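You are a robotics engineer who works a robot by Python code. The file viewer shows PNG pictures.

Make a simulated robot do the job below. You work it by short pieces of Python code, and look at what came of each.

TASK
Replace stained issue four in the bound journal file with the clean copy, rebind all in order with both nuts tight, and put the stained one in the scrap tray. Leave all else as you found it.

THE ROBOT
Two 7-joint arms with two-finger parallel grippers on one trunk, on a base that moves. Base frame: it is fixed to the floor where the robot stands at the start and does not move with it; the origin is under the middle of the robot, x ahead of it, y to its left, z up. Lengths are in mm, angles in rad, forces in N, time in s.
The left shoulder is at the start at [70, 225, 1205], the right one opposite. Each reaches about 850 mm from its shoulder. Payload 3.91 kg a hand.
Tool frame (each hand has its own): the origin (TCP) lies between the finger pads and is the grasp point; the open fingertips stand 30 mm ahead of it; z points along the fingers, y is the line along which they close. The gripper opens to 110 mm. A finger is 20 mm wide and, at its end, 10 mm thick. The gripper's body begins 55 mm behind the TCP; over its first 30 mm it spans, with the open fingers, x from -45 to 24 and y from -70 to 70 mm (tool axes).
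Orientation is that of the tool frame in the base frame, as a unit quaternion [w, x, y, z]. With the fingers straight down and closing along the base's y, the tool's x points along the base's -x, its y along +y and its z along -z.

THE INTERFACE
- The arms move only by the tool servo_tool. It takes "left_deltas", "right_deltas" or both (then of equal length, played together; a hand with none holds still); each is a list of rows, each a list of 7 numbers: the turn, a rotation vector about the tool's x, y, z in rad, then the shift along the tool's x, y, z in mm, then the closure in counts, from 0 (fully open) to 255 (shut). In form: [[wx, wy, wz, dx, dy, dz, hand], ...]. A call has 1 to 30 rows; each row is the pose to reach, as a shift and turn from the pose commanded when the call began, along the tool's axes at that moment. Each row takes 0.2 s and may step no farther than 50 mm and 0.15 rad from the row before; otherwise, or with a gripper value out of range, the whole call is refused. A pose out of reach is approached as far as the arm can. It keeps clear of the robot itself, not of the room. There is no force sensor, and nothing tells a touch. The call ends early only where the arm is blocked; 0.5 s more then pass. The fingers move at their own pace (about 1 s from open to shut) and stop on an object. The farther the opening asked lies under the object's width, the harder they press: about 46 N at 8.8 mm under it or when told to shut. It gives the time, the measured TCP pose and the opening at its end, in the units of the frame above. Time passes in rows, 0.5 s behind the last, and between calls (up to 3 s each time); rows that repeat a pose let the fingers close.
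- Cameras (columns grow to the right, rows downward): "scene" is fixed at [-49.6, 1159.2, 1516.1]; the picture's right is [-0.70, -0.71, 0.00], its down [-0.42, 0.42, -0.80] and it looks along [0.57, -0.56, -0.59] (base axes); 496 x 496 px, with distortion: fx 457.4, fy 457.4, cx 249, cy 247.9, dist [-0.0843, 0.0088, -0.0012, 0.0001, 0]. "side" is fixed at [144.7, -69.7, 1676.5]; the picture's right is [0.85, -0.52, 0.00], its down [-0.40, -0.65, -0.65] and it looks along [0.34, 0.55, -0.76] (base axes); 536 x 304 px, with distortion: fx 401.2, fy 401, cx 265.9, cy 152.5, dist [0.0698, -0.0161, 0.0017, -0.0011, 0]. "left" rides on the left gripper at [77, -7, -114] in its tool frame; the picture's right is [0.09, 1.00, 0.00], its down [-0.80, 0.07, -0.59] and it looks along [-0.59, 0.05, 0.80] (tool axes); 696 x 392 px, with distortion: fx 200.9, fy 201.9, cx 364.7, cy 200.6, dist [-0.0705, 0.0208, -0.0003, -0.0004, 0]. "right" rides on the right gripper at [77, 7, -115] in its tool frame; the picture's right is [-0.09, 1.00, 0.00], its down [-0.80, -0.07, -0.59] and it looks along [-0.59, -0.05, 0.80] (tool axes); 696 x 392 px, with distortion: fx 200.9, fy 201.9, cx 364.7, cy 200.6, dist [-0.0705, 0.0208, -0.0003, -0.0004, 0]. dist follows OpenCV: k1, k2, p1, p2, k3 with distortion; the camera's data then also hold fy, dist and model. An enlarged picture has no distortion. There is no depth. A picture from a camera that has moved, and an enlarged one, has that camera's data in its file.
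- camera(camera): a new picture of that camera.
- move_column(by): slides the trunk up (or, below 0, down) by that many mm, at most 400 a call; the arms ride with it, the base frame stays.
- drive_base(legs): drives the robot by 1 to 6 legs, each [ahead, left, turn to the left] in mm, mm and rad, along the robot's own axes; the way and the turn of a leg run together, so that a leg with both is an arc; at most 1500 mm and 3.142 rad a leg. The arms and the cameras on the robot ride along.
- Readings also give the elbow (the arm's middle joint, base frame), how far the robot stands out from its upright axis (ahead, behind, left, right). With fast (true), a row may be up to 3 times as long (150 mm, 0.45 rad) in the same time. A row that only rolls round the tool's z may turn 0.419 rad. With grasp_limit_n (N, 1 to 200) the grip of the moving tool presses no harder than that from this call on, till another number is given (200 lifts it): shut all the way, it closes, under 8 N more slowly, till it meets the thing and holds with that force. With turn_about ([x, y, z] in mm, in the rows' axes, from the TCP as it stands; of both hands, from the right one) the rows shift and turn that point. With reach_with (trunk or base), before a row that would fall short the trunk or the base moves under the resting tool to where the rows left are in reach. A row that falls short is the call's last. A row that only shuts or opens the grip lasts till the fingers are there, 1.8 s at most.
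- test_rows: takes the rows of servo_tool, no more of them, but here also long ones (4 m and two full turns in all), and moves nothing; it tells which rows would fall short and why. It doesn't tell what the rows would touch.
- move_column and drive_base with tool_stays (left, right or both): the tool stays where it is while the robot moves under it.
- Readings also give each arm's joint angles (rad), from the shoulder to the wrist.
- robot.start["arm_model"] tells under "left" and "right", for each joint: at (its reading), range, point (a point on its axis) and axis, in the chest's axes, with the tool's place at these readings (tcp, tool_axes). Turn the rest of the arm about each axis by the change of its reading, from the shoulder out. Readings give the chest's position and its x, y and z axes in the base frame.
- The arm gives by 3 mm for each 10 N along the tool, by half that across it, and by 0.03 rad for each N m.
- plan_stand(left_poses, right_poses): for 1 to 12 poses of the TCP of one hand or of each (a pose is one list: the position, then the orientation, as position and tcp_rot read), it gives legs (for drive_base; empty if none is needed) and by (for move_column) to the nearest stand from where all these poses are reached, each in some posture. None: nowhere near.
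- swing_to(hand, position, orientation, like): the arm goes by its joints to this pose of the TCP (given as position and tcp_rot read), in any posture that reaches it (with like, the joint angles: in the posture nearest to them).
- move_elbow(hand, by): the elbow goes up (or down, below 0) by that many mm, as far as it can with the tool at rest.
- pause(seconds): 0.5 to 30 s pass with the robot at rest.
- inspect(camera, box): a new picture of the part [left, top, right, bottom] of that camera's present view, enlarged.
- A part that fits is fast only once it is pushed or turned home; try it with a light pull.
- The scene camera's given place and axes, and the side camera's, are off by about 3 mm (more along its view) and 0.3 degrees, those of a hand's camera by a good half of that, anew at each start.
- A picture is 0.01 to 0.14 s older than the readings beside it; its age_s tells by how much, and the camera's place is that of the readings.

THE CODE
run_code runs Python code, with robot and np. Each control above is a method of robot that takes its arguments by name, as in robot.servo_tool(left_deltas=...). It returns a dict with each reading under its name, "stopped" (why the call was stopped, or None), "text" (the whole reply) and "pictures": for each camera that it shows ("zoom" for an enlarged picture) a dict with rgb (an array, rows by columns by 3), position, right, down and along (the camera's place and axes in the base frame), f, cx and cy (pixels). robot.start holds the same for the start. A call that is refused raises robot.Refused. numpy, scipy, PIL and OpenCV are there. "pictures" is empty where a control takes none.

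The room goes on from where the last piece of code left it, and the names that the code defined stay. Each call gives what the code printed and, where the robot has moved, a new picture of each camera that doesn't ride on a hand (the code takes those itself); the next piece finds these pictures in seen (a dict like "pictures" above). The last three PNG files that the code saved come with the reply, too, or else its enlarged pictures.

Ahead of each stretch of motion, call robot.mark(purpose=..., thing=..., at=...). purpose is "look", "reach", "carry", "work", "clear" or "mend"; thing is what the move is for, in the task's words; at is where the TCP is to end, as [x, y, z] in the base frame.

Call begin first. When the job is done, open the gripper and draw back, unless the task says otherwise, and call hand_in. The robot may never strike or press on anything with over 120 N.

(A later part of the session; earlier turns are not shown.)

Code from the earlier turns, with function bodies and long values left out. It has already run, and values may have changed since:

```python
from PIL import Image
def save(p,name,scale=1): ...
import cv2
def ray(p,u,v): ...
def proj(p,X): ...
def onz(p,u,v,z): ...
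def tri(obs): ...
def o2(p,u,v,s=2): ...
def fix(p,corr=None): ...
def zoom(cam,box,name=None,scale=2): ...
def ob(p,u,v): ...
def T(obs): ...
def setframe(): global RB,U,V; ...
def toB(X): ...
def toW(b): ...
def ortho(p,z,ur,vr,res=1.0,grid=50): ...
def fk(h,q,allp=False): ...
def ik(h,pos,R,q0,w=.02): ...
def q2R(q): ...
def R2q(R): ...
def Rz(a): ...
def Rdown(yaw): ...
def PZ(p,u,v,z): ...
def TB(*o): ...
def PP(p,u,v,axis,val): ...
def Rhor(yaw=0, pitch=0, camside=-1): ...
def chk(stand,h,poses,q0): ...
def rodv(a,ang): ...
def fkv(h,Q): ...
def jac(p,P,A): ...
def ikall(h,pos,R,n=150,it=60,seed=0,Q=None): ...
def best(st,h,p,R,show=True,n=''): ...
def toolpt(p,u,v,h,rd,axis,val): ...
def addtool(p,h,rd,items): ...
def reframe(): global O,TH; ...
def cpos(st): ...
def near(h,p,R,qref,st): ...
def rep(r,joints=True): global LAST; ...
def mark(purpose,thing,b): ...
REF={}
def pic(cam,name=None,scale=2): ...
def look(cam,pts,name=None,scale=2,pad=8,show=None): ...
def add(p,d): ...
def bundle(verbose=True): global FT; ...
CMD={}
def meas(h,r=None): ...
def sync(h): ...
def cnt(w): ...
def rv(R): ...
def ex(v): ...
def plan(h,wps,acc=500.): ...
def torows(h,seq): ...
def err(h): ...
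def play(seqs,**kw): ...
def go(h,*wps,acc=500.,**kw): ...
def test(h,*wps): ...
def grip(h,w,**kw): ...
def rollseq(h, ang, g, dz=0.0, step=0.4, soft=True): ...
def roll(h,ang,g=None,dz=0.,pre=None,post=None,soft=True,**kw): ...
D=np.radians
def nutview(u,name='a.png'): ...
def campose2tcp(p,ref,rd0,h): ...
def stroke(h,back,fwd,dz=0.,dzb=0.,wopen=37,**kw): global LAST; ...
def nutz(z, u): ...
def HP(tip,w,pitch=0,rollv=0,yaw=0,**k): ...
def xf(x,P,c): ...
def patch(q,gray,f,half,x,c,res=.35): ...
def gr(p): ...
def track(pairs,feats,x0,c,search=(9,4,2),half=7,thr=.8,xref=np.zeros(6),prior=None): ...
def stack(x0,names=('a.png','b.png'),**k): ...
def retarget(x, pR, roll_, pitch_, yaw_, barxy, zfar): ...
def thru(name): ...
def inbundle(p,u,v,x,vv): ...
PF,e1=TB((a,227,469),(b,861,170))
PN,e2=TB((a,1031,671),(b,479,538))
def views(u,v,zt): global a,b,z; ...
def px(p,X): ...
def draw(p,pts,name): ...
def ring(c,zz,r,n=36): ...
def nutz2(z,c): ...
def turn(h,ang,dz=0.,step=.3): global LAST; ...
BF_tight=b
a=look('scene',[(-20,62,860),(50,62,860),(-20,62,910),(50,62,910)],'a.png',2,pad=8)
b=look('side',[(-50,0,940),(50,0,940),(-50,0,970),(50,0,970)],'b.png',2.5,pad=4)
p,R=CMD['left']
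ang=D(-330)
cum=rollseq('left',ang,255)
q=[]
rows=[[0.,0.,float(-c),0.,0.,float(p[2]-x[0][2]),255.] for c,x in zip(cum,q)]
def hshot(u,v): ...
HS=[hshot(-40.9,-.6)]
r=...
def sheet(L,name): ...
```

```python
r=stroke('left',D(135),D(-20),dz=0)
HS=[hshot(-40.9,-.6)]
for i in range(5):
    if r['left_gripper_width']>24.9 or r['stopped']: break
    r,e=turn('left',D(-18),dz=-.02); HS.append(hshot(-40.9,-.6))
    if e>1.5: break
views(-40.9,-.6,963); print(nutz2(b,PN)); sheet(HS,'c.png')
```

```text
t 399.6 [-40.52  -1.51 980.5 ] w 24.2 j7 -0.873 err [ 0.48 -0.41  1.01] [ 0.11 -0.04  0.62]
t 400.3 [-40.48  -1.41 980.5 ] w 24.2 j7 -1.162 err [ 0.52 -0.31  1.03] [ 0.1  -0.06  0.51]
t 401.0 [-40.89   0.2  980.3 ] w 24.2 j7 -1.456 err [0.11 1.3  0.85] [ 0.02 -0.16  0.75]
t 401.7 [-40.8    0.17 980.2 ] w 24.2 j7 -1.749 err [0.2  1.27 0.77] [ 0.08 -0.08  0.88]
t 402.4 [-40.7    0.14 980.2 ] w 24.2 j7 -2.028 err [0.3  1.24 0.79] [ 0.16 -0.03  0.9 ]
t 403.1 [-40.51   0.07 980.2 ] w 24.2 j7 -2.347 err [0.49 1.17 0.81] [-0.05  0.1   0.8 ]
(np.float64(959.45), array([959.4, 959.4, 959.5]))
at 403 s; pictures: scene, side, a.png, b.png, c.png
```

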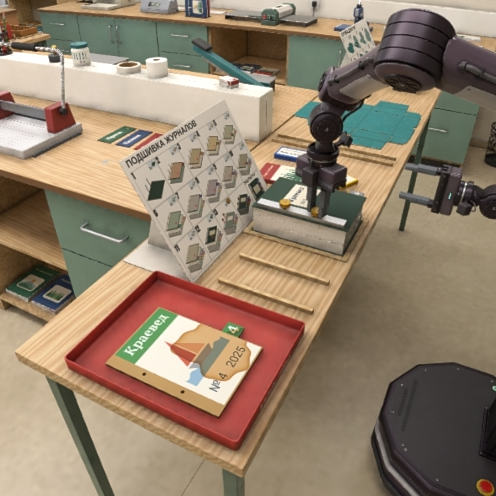

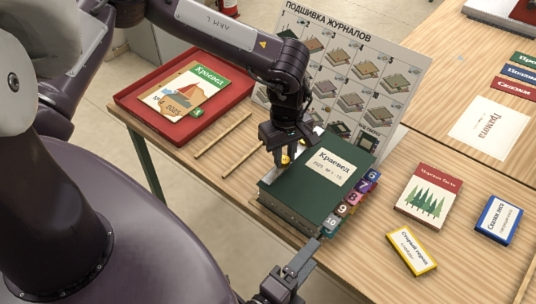

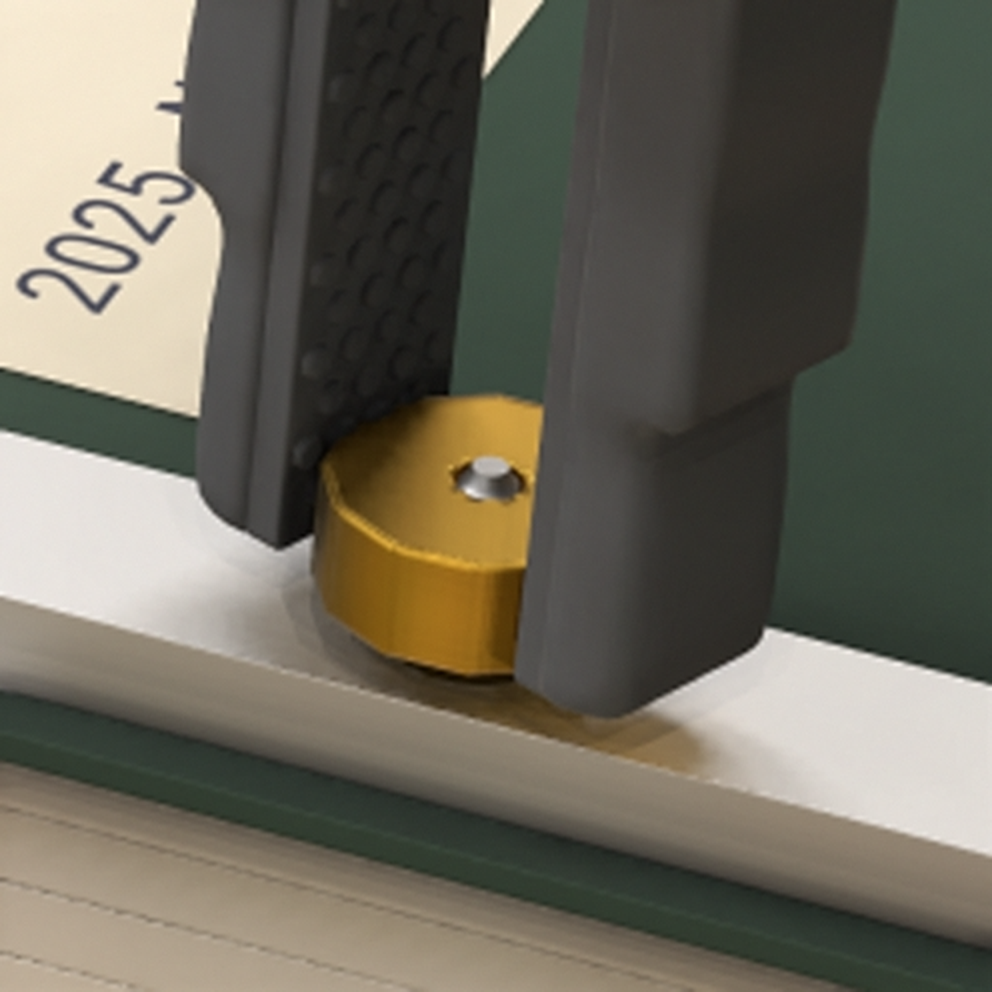

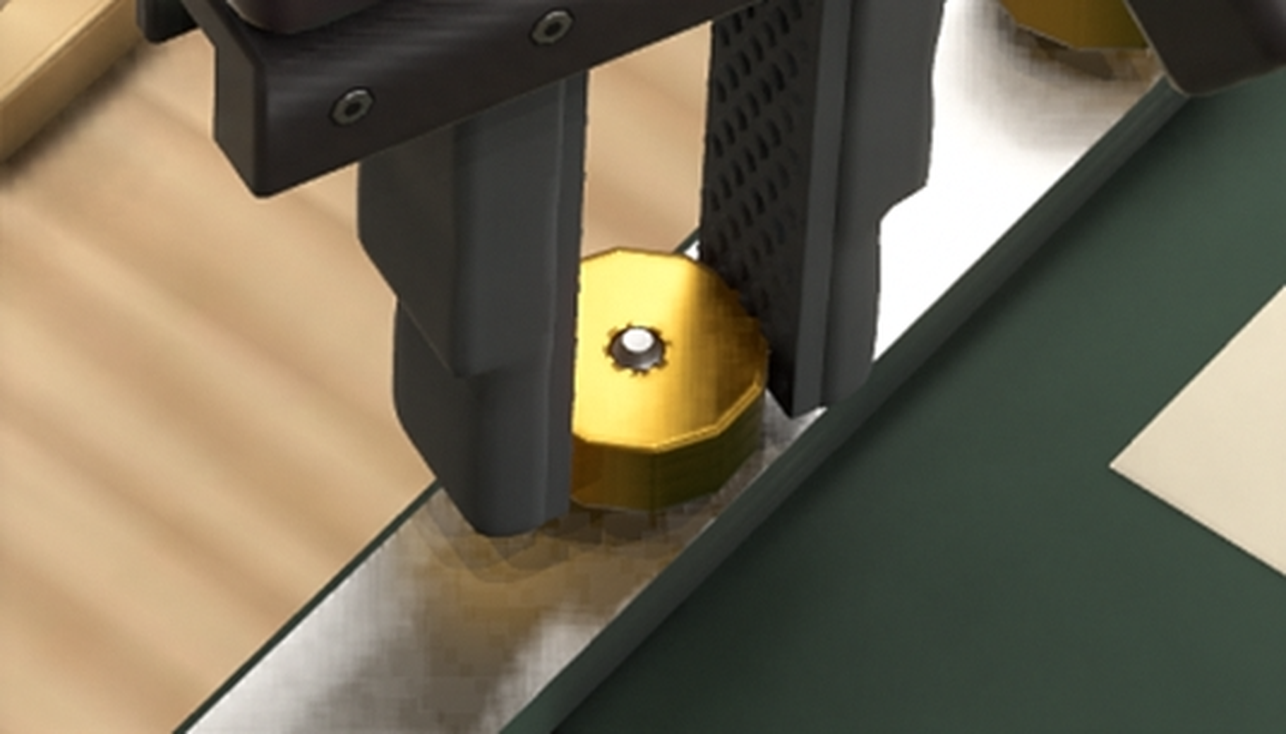

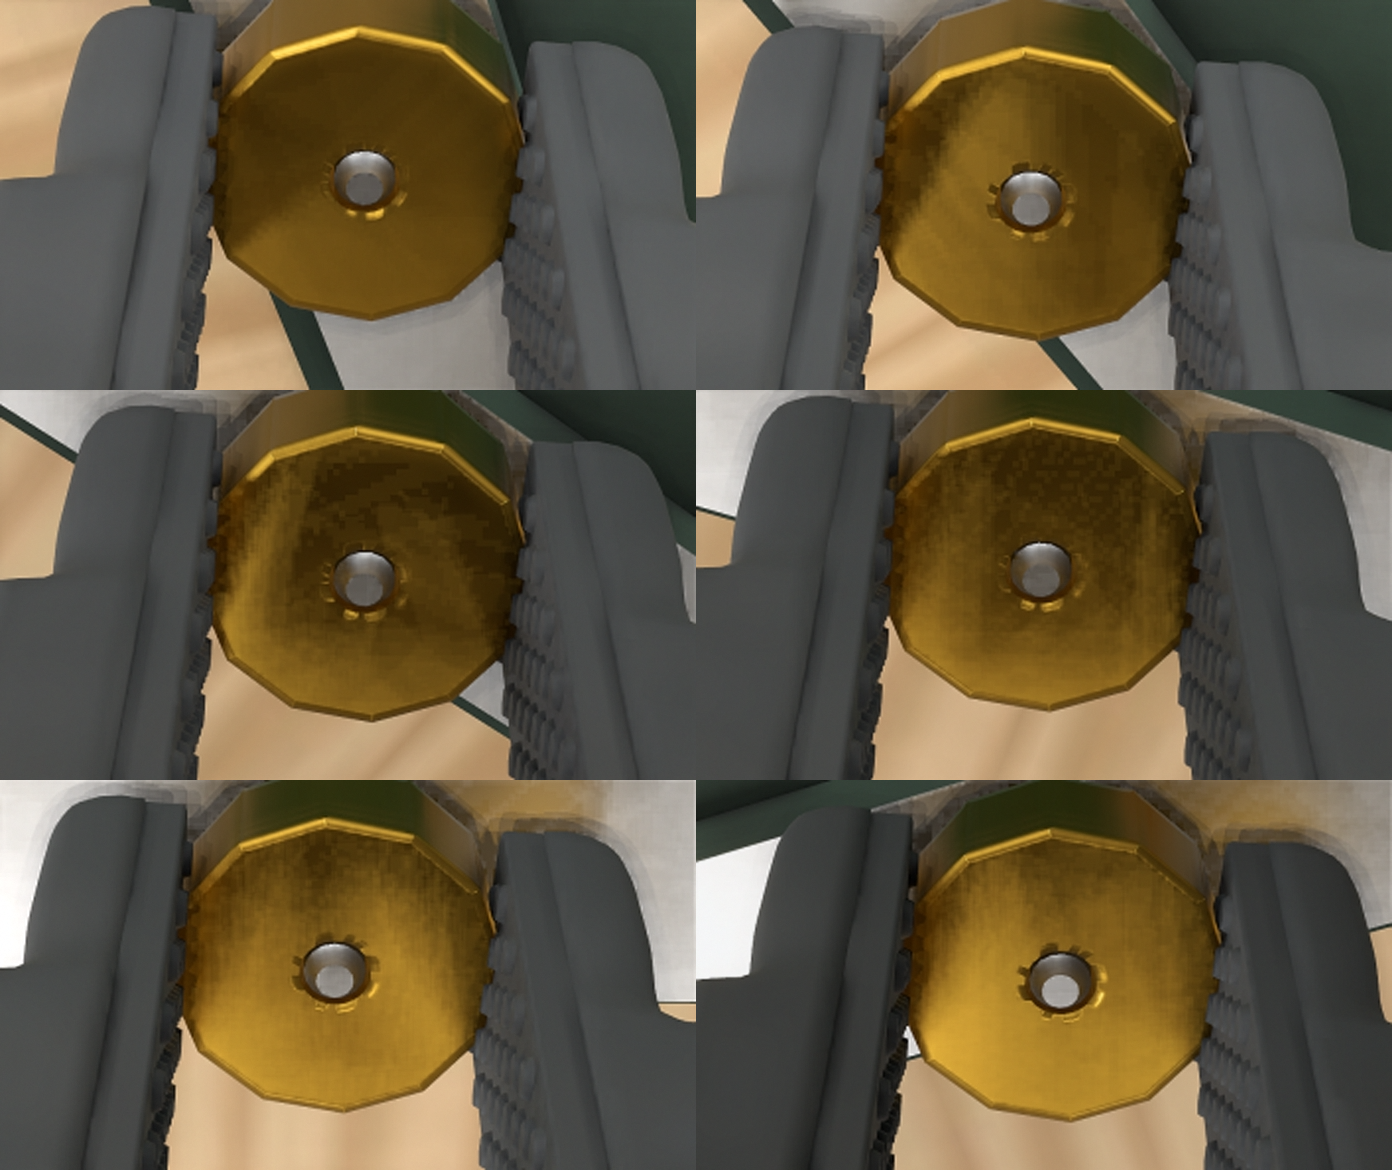

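```python
HS=[HS[-1]]
r,e=turn('left',D(-24),dz=-.02); HS.append(hshot(-40.9,-.6))
views(-40.9,-.6,963); print(nutz2(b,PN)); sheet(HS,'c.png')
```

```text
t 403.9 [-40.55  -0.02 980.1 ] w 24.2 j7 -2.728 err [0.45 1.08 0.73] [0.   0.   0.69]
(np.float64(959.52), array([959.6, 959.3, 959.6]))
at 404 s; pictures: scene, side, a.png, b.png, c.png
```

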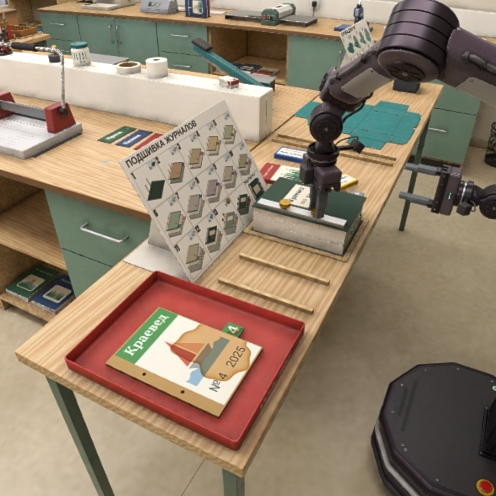

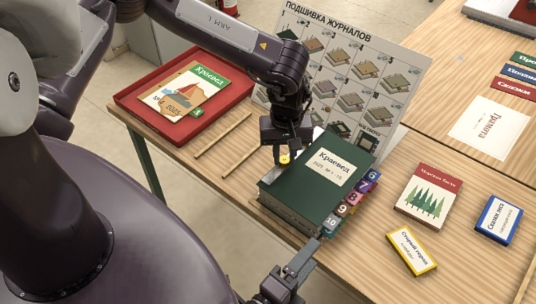

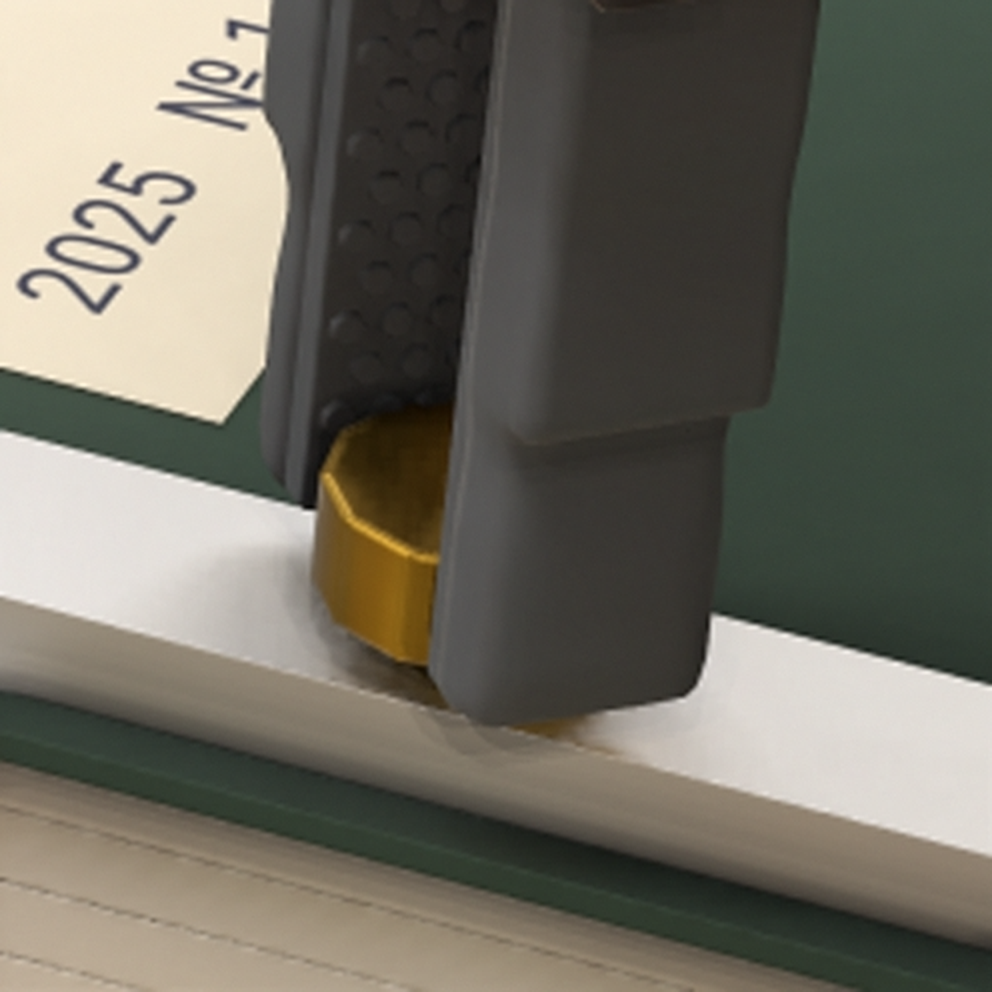

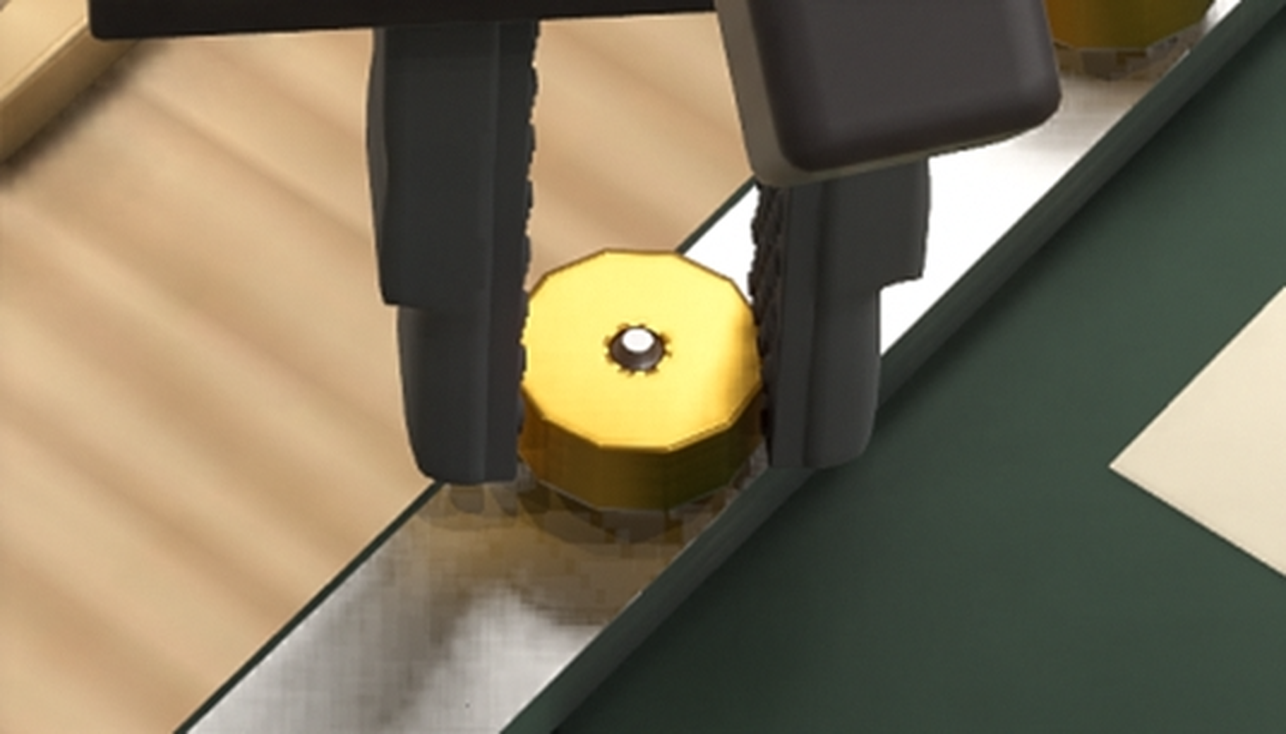

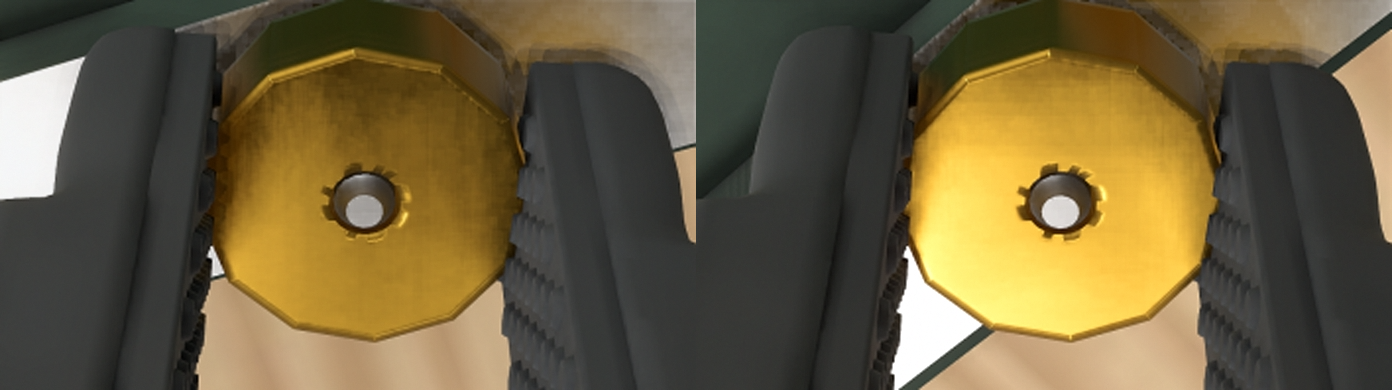

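```python
def crop(p,c,half=22,n=440):
    q=fix(p); cam=toB(q['position']); d=np.array([c[0],c[1],961.])-cam; d/=np.linalg.norm(d)
    ex_=np.cross(d,[0,0,1]); ex_/=np.linalg.norm(ex_); ey=np.cross(d,ex_)
    g=np.linspace(-half,half,n); X=np.array([c[0],c[1],961.])+g[None,:,None]*ex_+g[:,None,None]*ey
    uv=proj(q,toW(X.reshape(-1,3))).reshape(n,n,2).astype(np.float32)
    return cv2.remap(p['rgb'],uv[...,0],uv[...,1],cv2.INTER_CUBIC)
print(REF['side_nuts']['f'],b['f'],REF['scene_nuts']['f'])
row1=np.hstack([crop(REF['side_nuts'],(40,0),16),crop(REF['side_nuts'],(-40,0),16),crop(REF['scene_nuts'],(40,0),16),crop(REF['scene_nuts'],(-40,0),16)])
sf=look('scene',[(15,0,945),(65,0,945),(15,0,973),(65,0,973)],None,2,pad=6)
row2=np.hstack([crop(BF_tight,PF,16),crop(b,PN,16),crop(sf,PF,16),crop(a,PN,16)])
Image.fromarray(np.vstack([row1,row2])).save('c.png')
```

```text
2615.4 3836.0 2819.7
at 404 s; pictures: c.png
```

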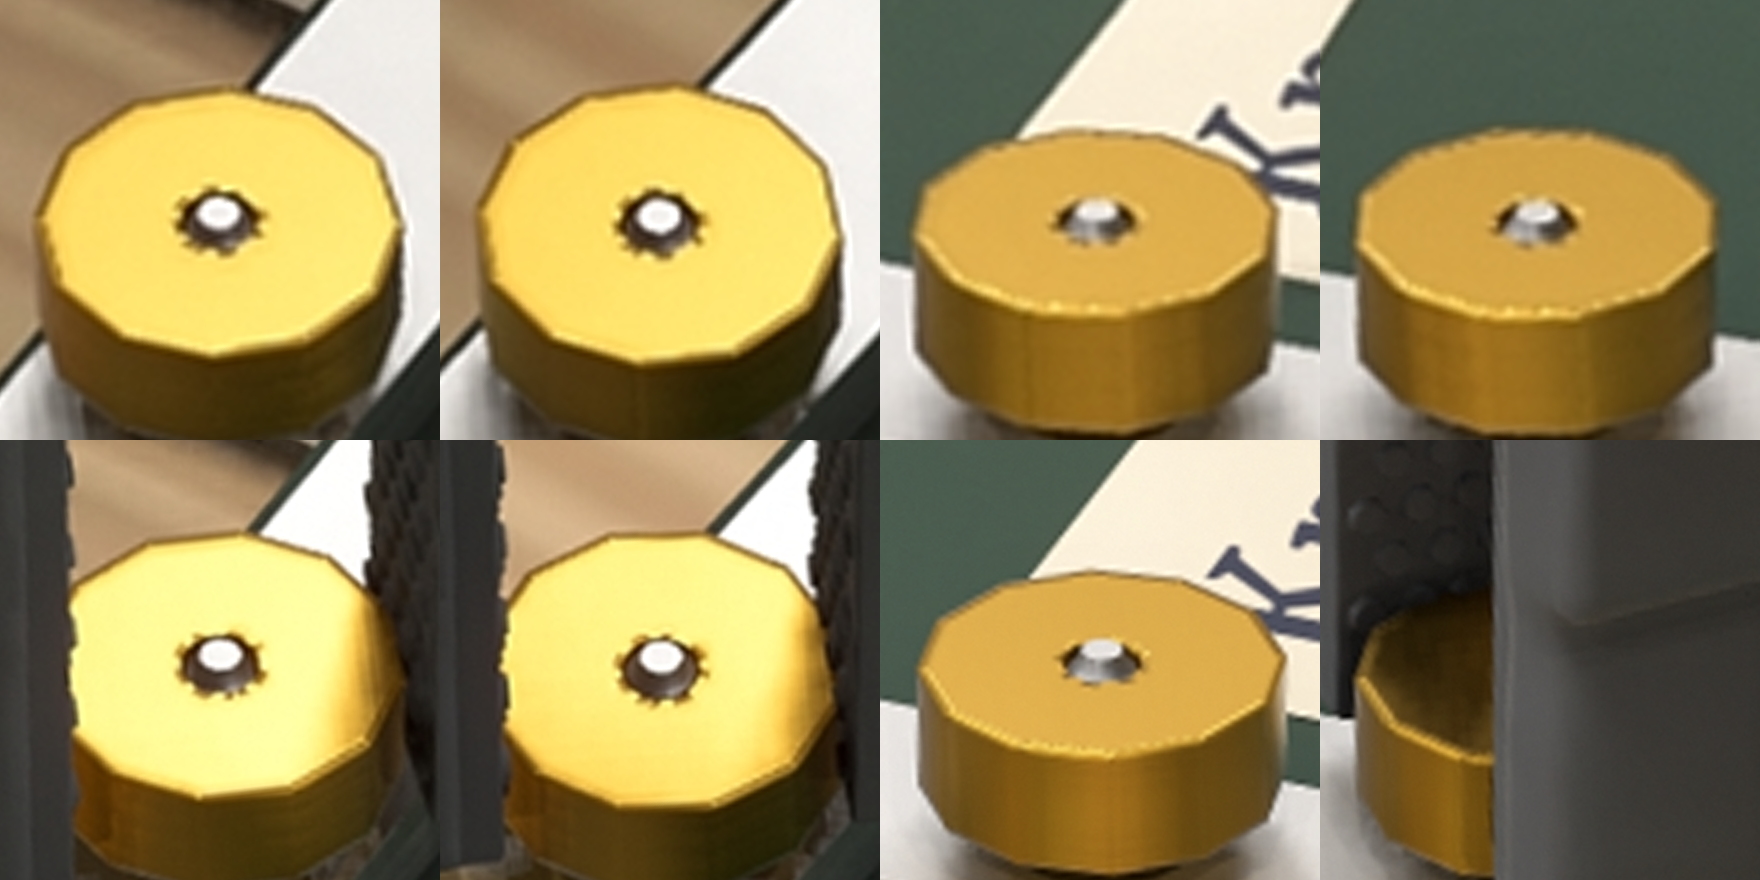

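```python
p,R=CMD['left']
mark('clear','near nut',(-41,-1,1000))
r=play({'left':[(p,R,cnt(42))]})
mark('reach','far nut',(39.3,-.7,979.6))
r=go('left',dict(p=(-41,-1,1003),R=Rdown(D(75)),v=90,om=1.9,r=10),dict(p=(39.3,-.7,1003),R=Rdown(D(180)),v=130,om=1.9,r=10),dict(p=(39.3,-.7,979.6),R=Rdown(D(210)),v=60,om=1.9),fast=True)
views(39.2,-.2,963)
```

```text
t 404.8 stopped: None
  left [-41.15  -2.14 981.3 ] z [-0.  0. -1.] x [-0.73 -0.68  0.  ] w 42.2 [ 1.97  0.33 -2.3   1.59 -0.97  0.36 -2.74]
  right [-225.34 -194.58  984.8 ] z [1. 0. 0.] x [-0.  1.  0.] w 68.6 [-0.41  0.44 -1.15  2.1   1.18  0.2   1.52]
   left meas-cmd [-0.15 -1.04  1.93] deg [0.09 0.14 0.02]
rows 12
t 407.5 stopped: None
  left [ 38.79  -0.49 979.8 ] z [ 0.  0. -1.] x [0.86 0.5  0.  ] w 42.2 [ 1.7   0.25 -1.98  1.05 -1.3   0.28 -0.23]
  right [-225.56 -194.61  984.9 ] z [1. 0. 0.] x [-0.  1.  0.] w 68.6 [-0.41  0.44 -1.15  2.12  1.18  0.2   1.51]
   left meas-cmd [-0.51  0.21  0.2 ] deg [0.   0.   0.19]
at 408 s; pictures: scene, side, a.png, b.png, c.png
```

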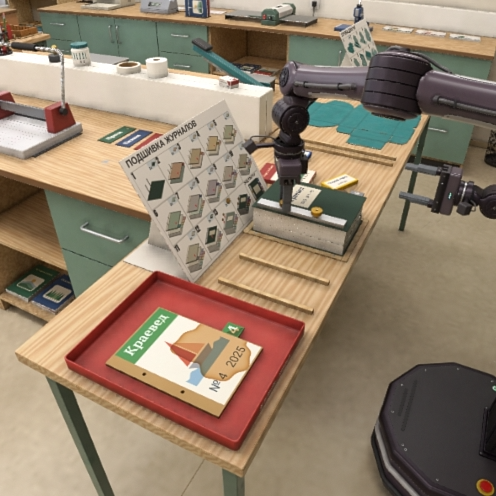

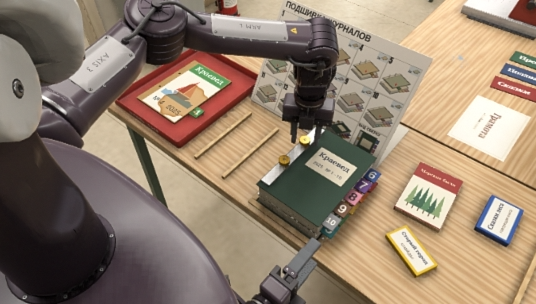

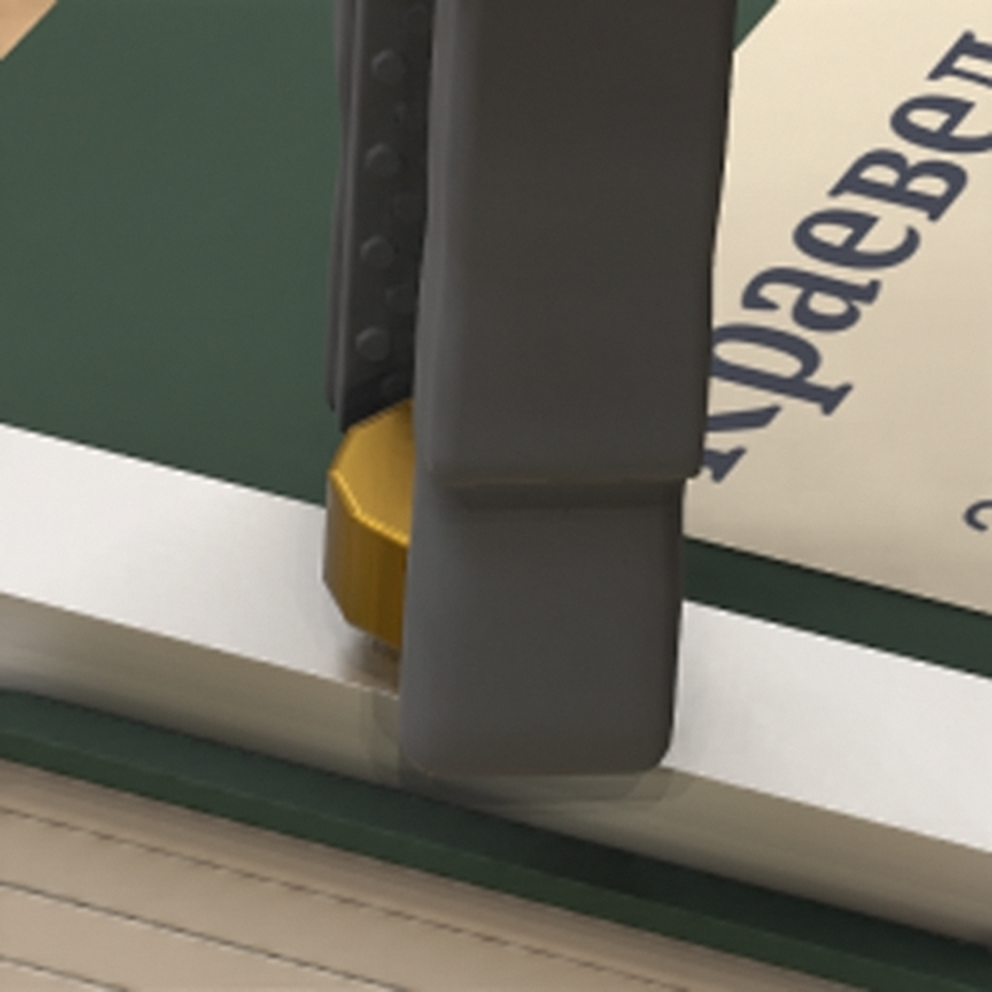

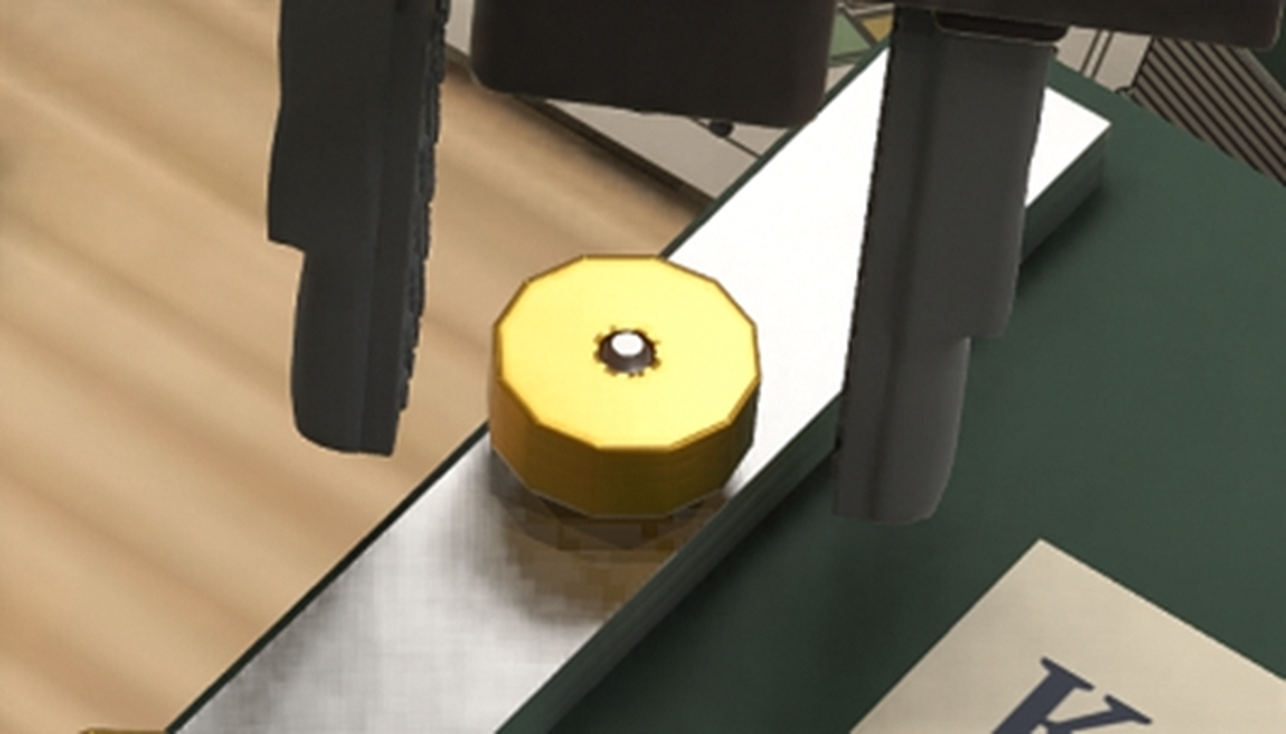

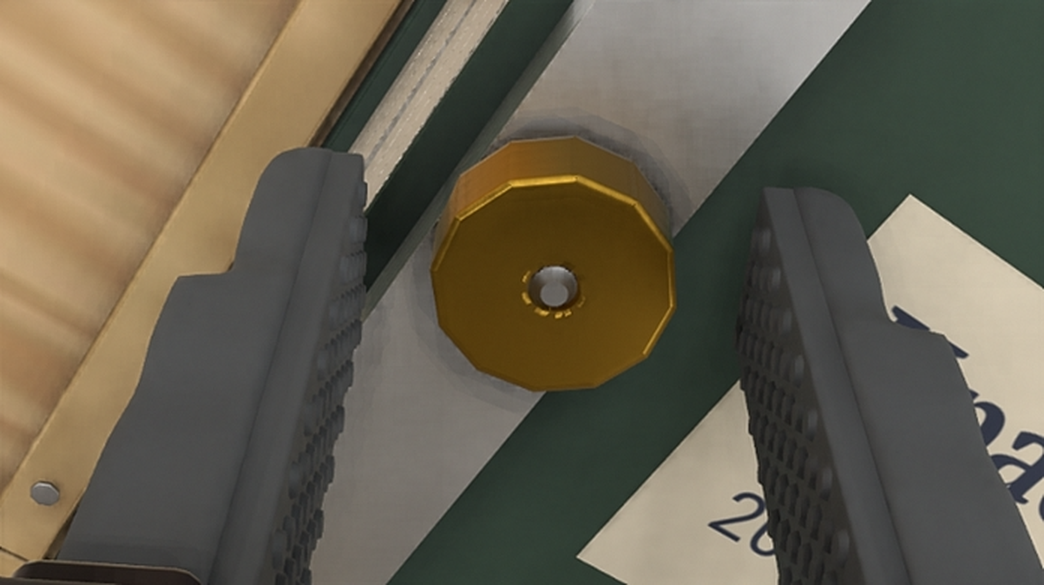

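```python
mark('work','far nut',(39.3,-.7,979.4))
p,R=CMD['left']
r=play({'left':[(p,R,255)]}); HS=[hshot(39.2,-.4)]; w0=r['left_gripper_width']
for i in range(3):
    r,e=turn('left',D(-22),dz=-.03); HS.append(hshot(39.2,-.4))
    if e>1.5 or abs(r['left_gripper_width']-w0)>.7 or r['stopped']: break
views(39.2,-.2,963); print(nutz2(b,PF)); sheet(HS,'c.png')
```

```text
t 408.7 stopped: None
  left [ 39.05  -0.68 981.1 ] z [-0.  0. -1.] x [ 0.86  0.5  -0.  ] w 24.2 [ 1.7   0.25 -1.98  1.05 -1.3   0.28 -0.23]
  right [-225.18 -194.43  984.9 ] z [1. 0. 0.] x [-0.  1.  0.] w 68.6 [-0.41  0.44 -1.15  2.12  1.18  0.2   1.51]
   left meas-cmd [-0.25  0.02  1.5 ] deg [0.1  0.13 0.19]
t 409.7 [ 38.48  -0.81 981.  ] w 25.3 j7 -0.579 err [-0.82 -0.11  1.43] [0.03 0.34 0.48]
(np.float64(962.05), array([960. , 966. , 960.1]))
at 410 s; pictures: scene, side, a.png, b.png, c.png
```

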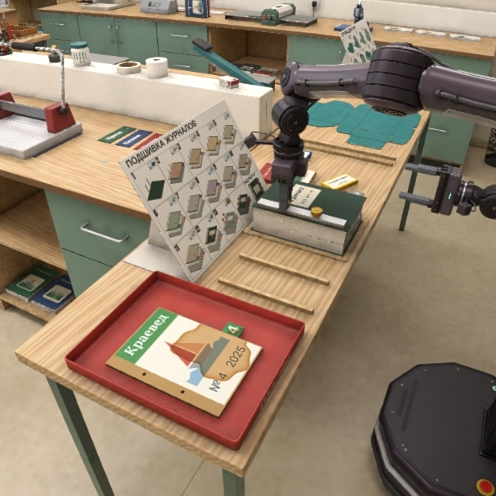

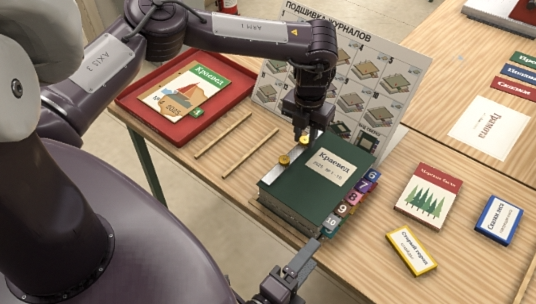

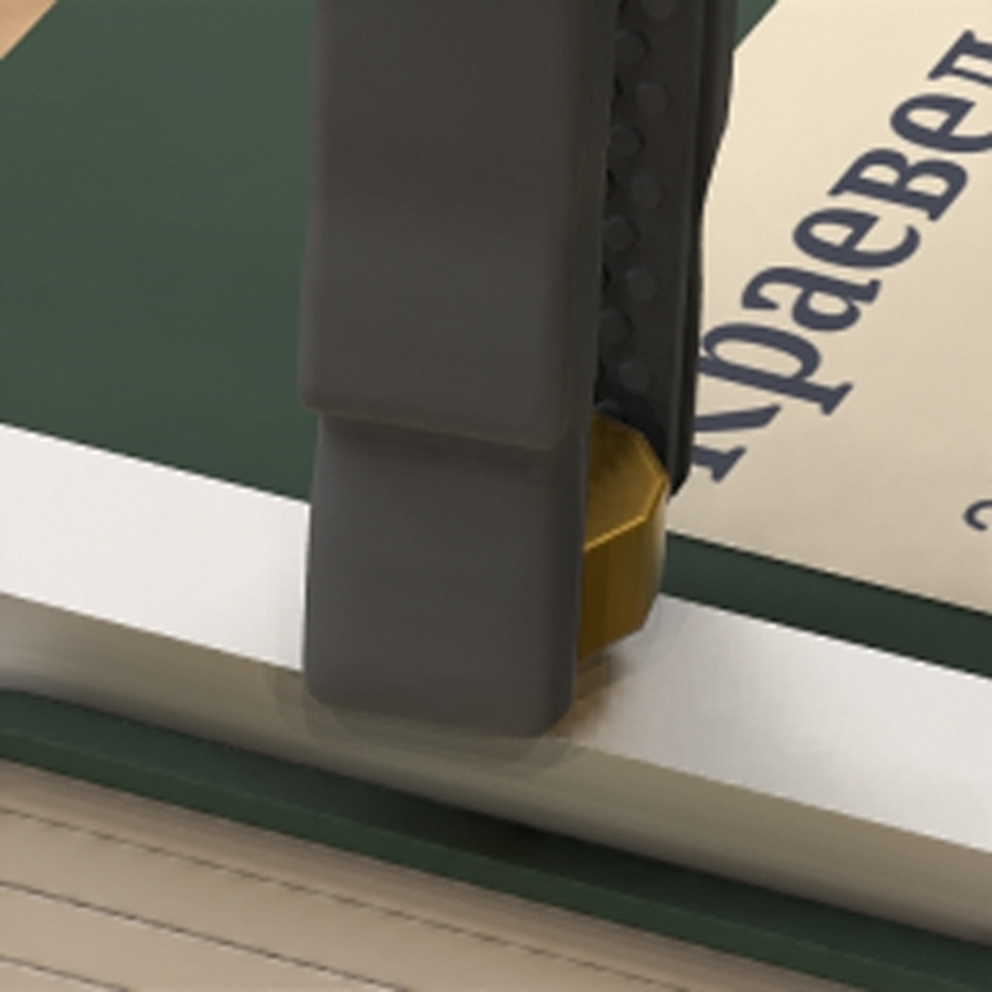

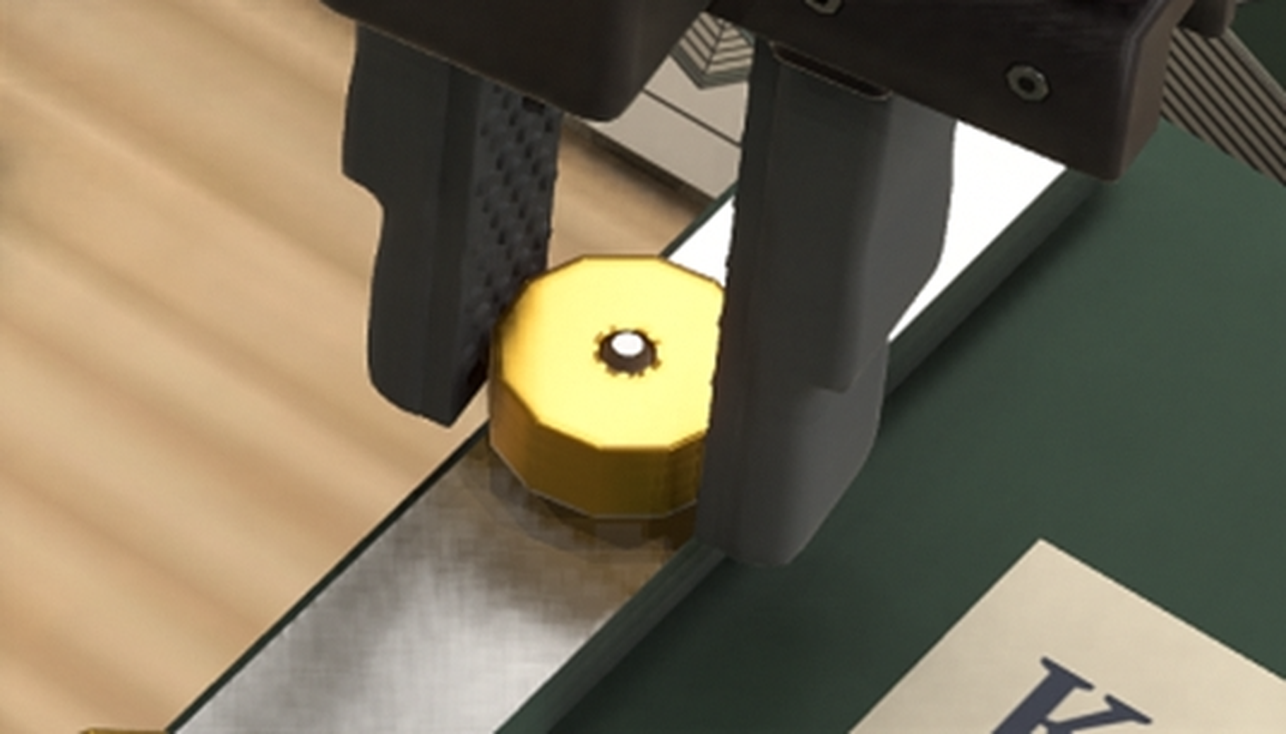

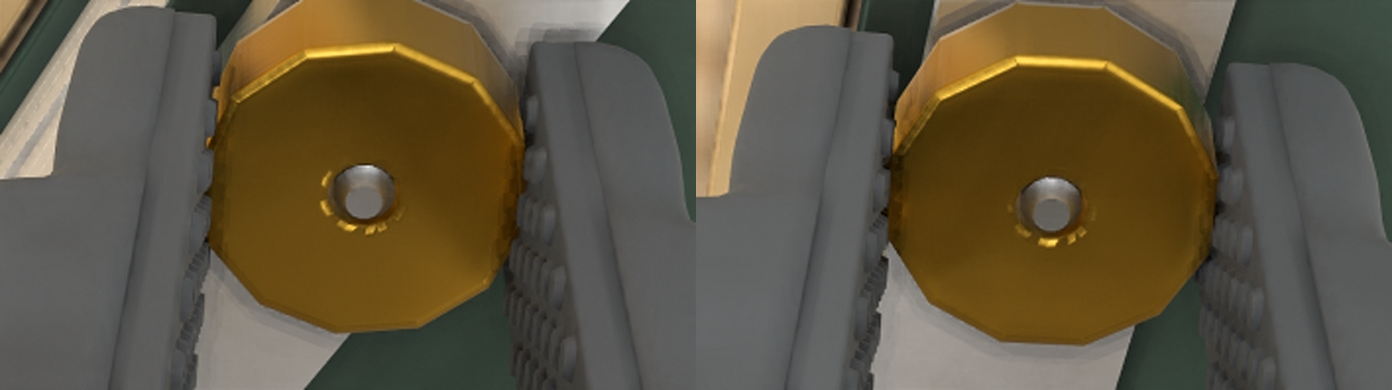

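```python
p,R=CMD['left']
mark('clear','far nut',(39.3,-.7,1000))
r=play({'left':[(p,R,cnt(42))]})
mark('reach','near nut',(-41,-1,979.3))
r=go('left',dict(p=(39.3,-.7,1003),R=Rdown(D(205)),v=90,om=1.9,r=10),dict(p=(-41,-1,1003),R=Rdown(D(255)),v=130,om=1.9,r=10),dict(p=(-41,-1,979.3),R=Rdown(D(268.5)),v=60,om=1.9),fast=True)
views(-40.9,-.6,963); A_N0=a
mark('work','near nut',(-41,-1,979))
p,R=CMD['left']
r=play({'left':[(p,R,255)]}); HS=[hshot(-40.9,-.6)]; w0=r['left_gripper_width']
for i in range(5):
    r,e=turn('left',D(-22),dz=-.03); HS.append(hshot(-40.9,-.6))
    if e>1.6 or abs(r['left_gripper_width']-w0)>.7 or r['stopped']: break
views(-40.9,-.6,963); print(nutz2(b,PN)); sheet(HS,'c.png')
```

```text
t 411.5 stopped: None
  left [ 37.72   0.71 981.5 ] z [-0.01  0.   -1.  ] x [ 0.99  0.14 -0.01] w 41.9 [ 1.73  0.24 -2.04  1.07 -1.26  0.34 -0.59]
  right [-225.43 -194.55  984.9 ] z [1. 0. 0.] x [-0.  1.  0.] w 68.6 [-0.41  0.44 -1.15  2.12  1.18  0.2   1.51]
   left meas-cmd [-1.58  1.41  1.93] deg [ 0.03  0.34 -0.13]
rows 9
t 413.9 stopped: None
  left [-41.12  -0.46 979.2 ] z [-0. -0. -1.] x [ 0.02  1.   -0.  ] w 41.9 [ 1.76  0.45 -1.98  1.53 -1.25  0.18  1.05]
  right [-225.5  -194.42  984.9 ] z [1. 0. 0.] x [-0.  1.  0.] w 68.6 [-0.41  0.44 -1.15  2.11  1.18  0.2   1.51]
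   left meas-cmd [-0.12  0.54 -0.1 ] deg [-0.07  0.09  0.11]
t 415.1 stopped: None
  left [-41.21   0.2  981.3 ] z [-0. -0. -1.] x [ 0.02  1.   -0.  ] w 24.4 [ 1.76  0.45 -1.98  1.53 -1.25  0.18  1.05]
  right [-225.24 -194.3   984.8 ] z [1. 0. 0.] x [-0.  1.  0.] w 68.6 [-0.41  0.44 -1.15  2.11  1.18  0.2   1.51]
   left meas-cmd [-0.21  1.2   2.  ] deg [-0.07  0.09  0.11]
t 415.9 [-40.1   -1.22 981.2 ] w 26.0 j7 0.709 err [ 0.9  -0.22  1.93] [-0.21 -0.09  0.89]
(np.float64(959.67), array([959.7, 959.4, 959.8]))
at 416 s; pictures: scene, side, a.png, b.png, c.png
```

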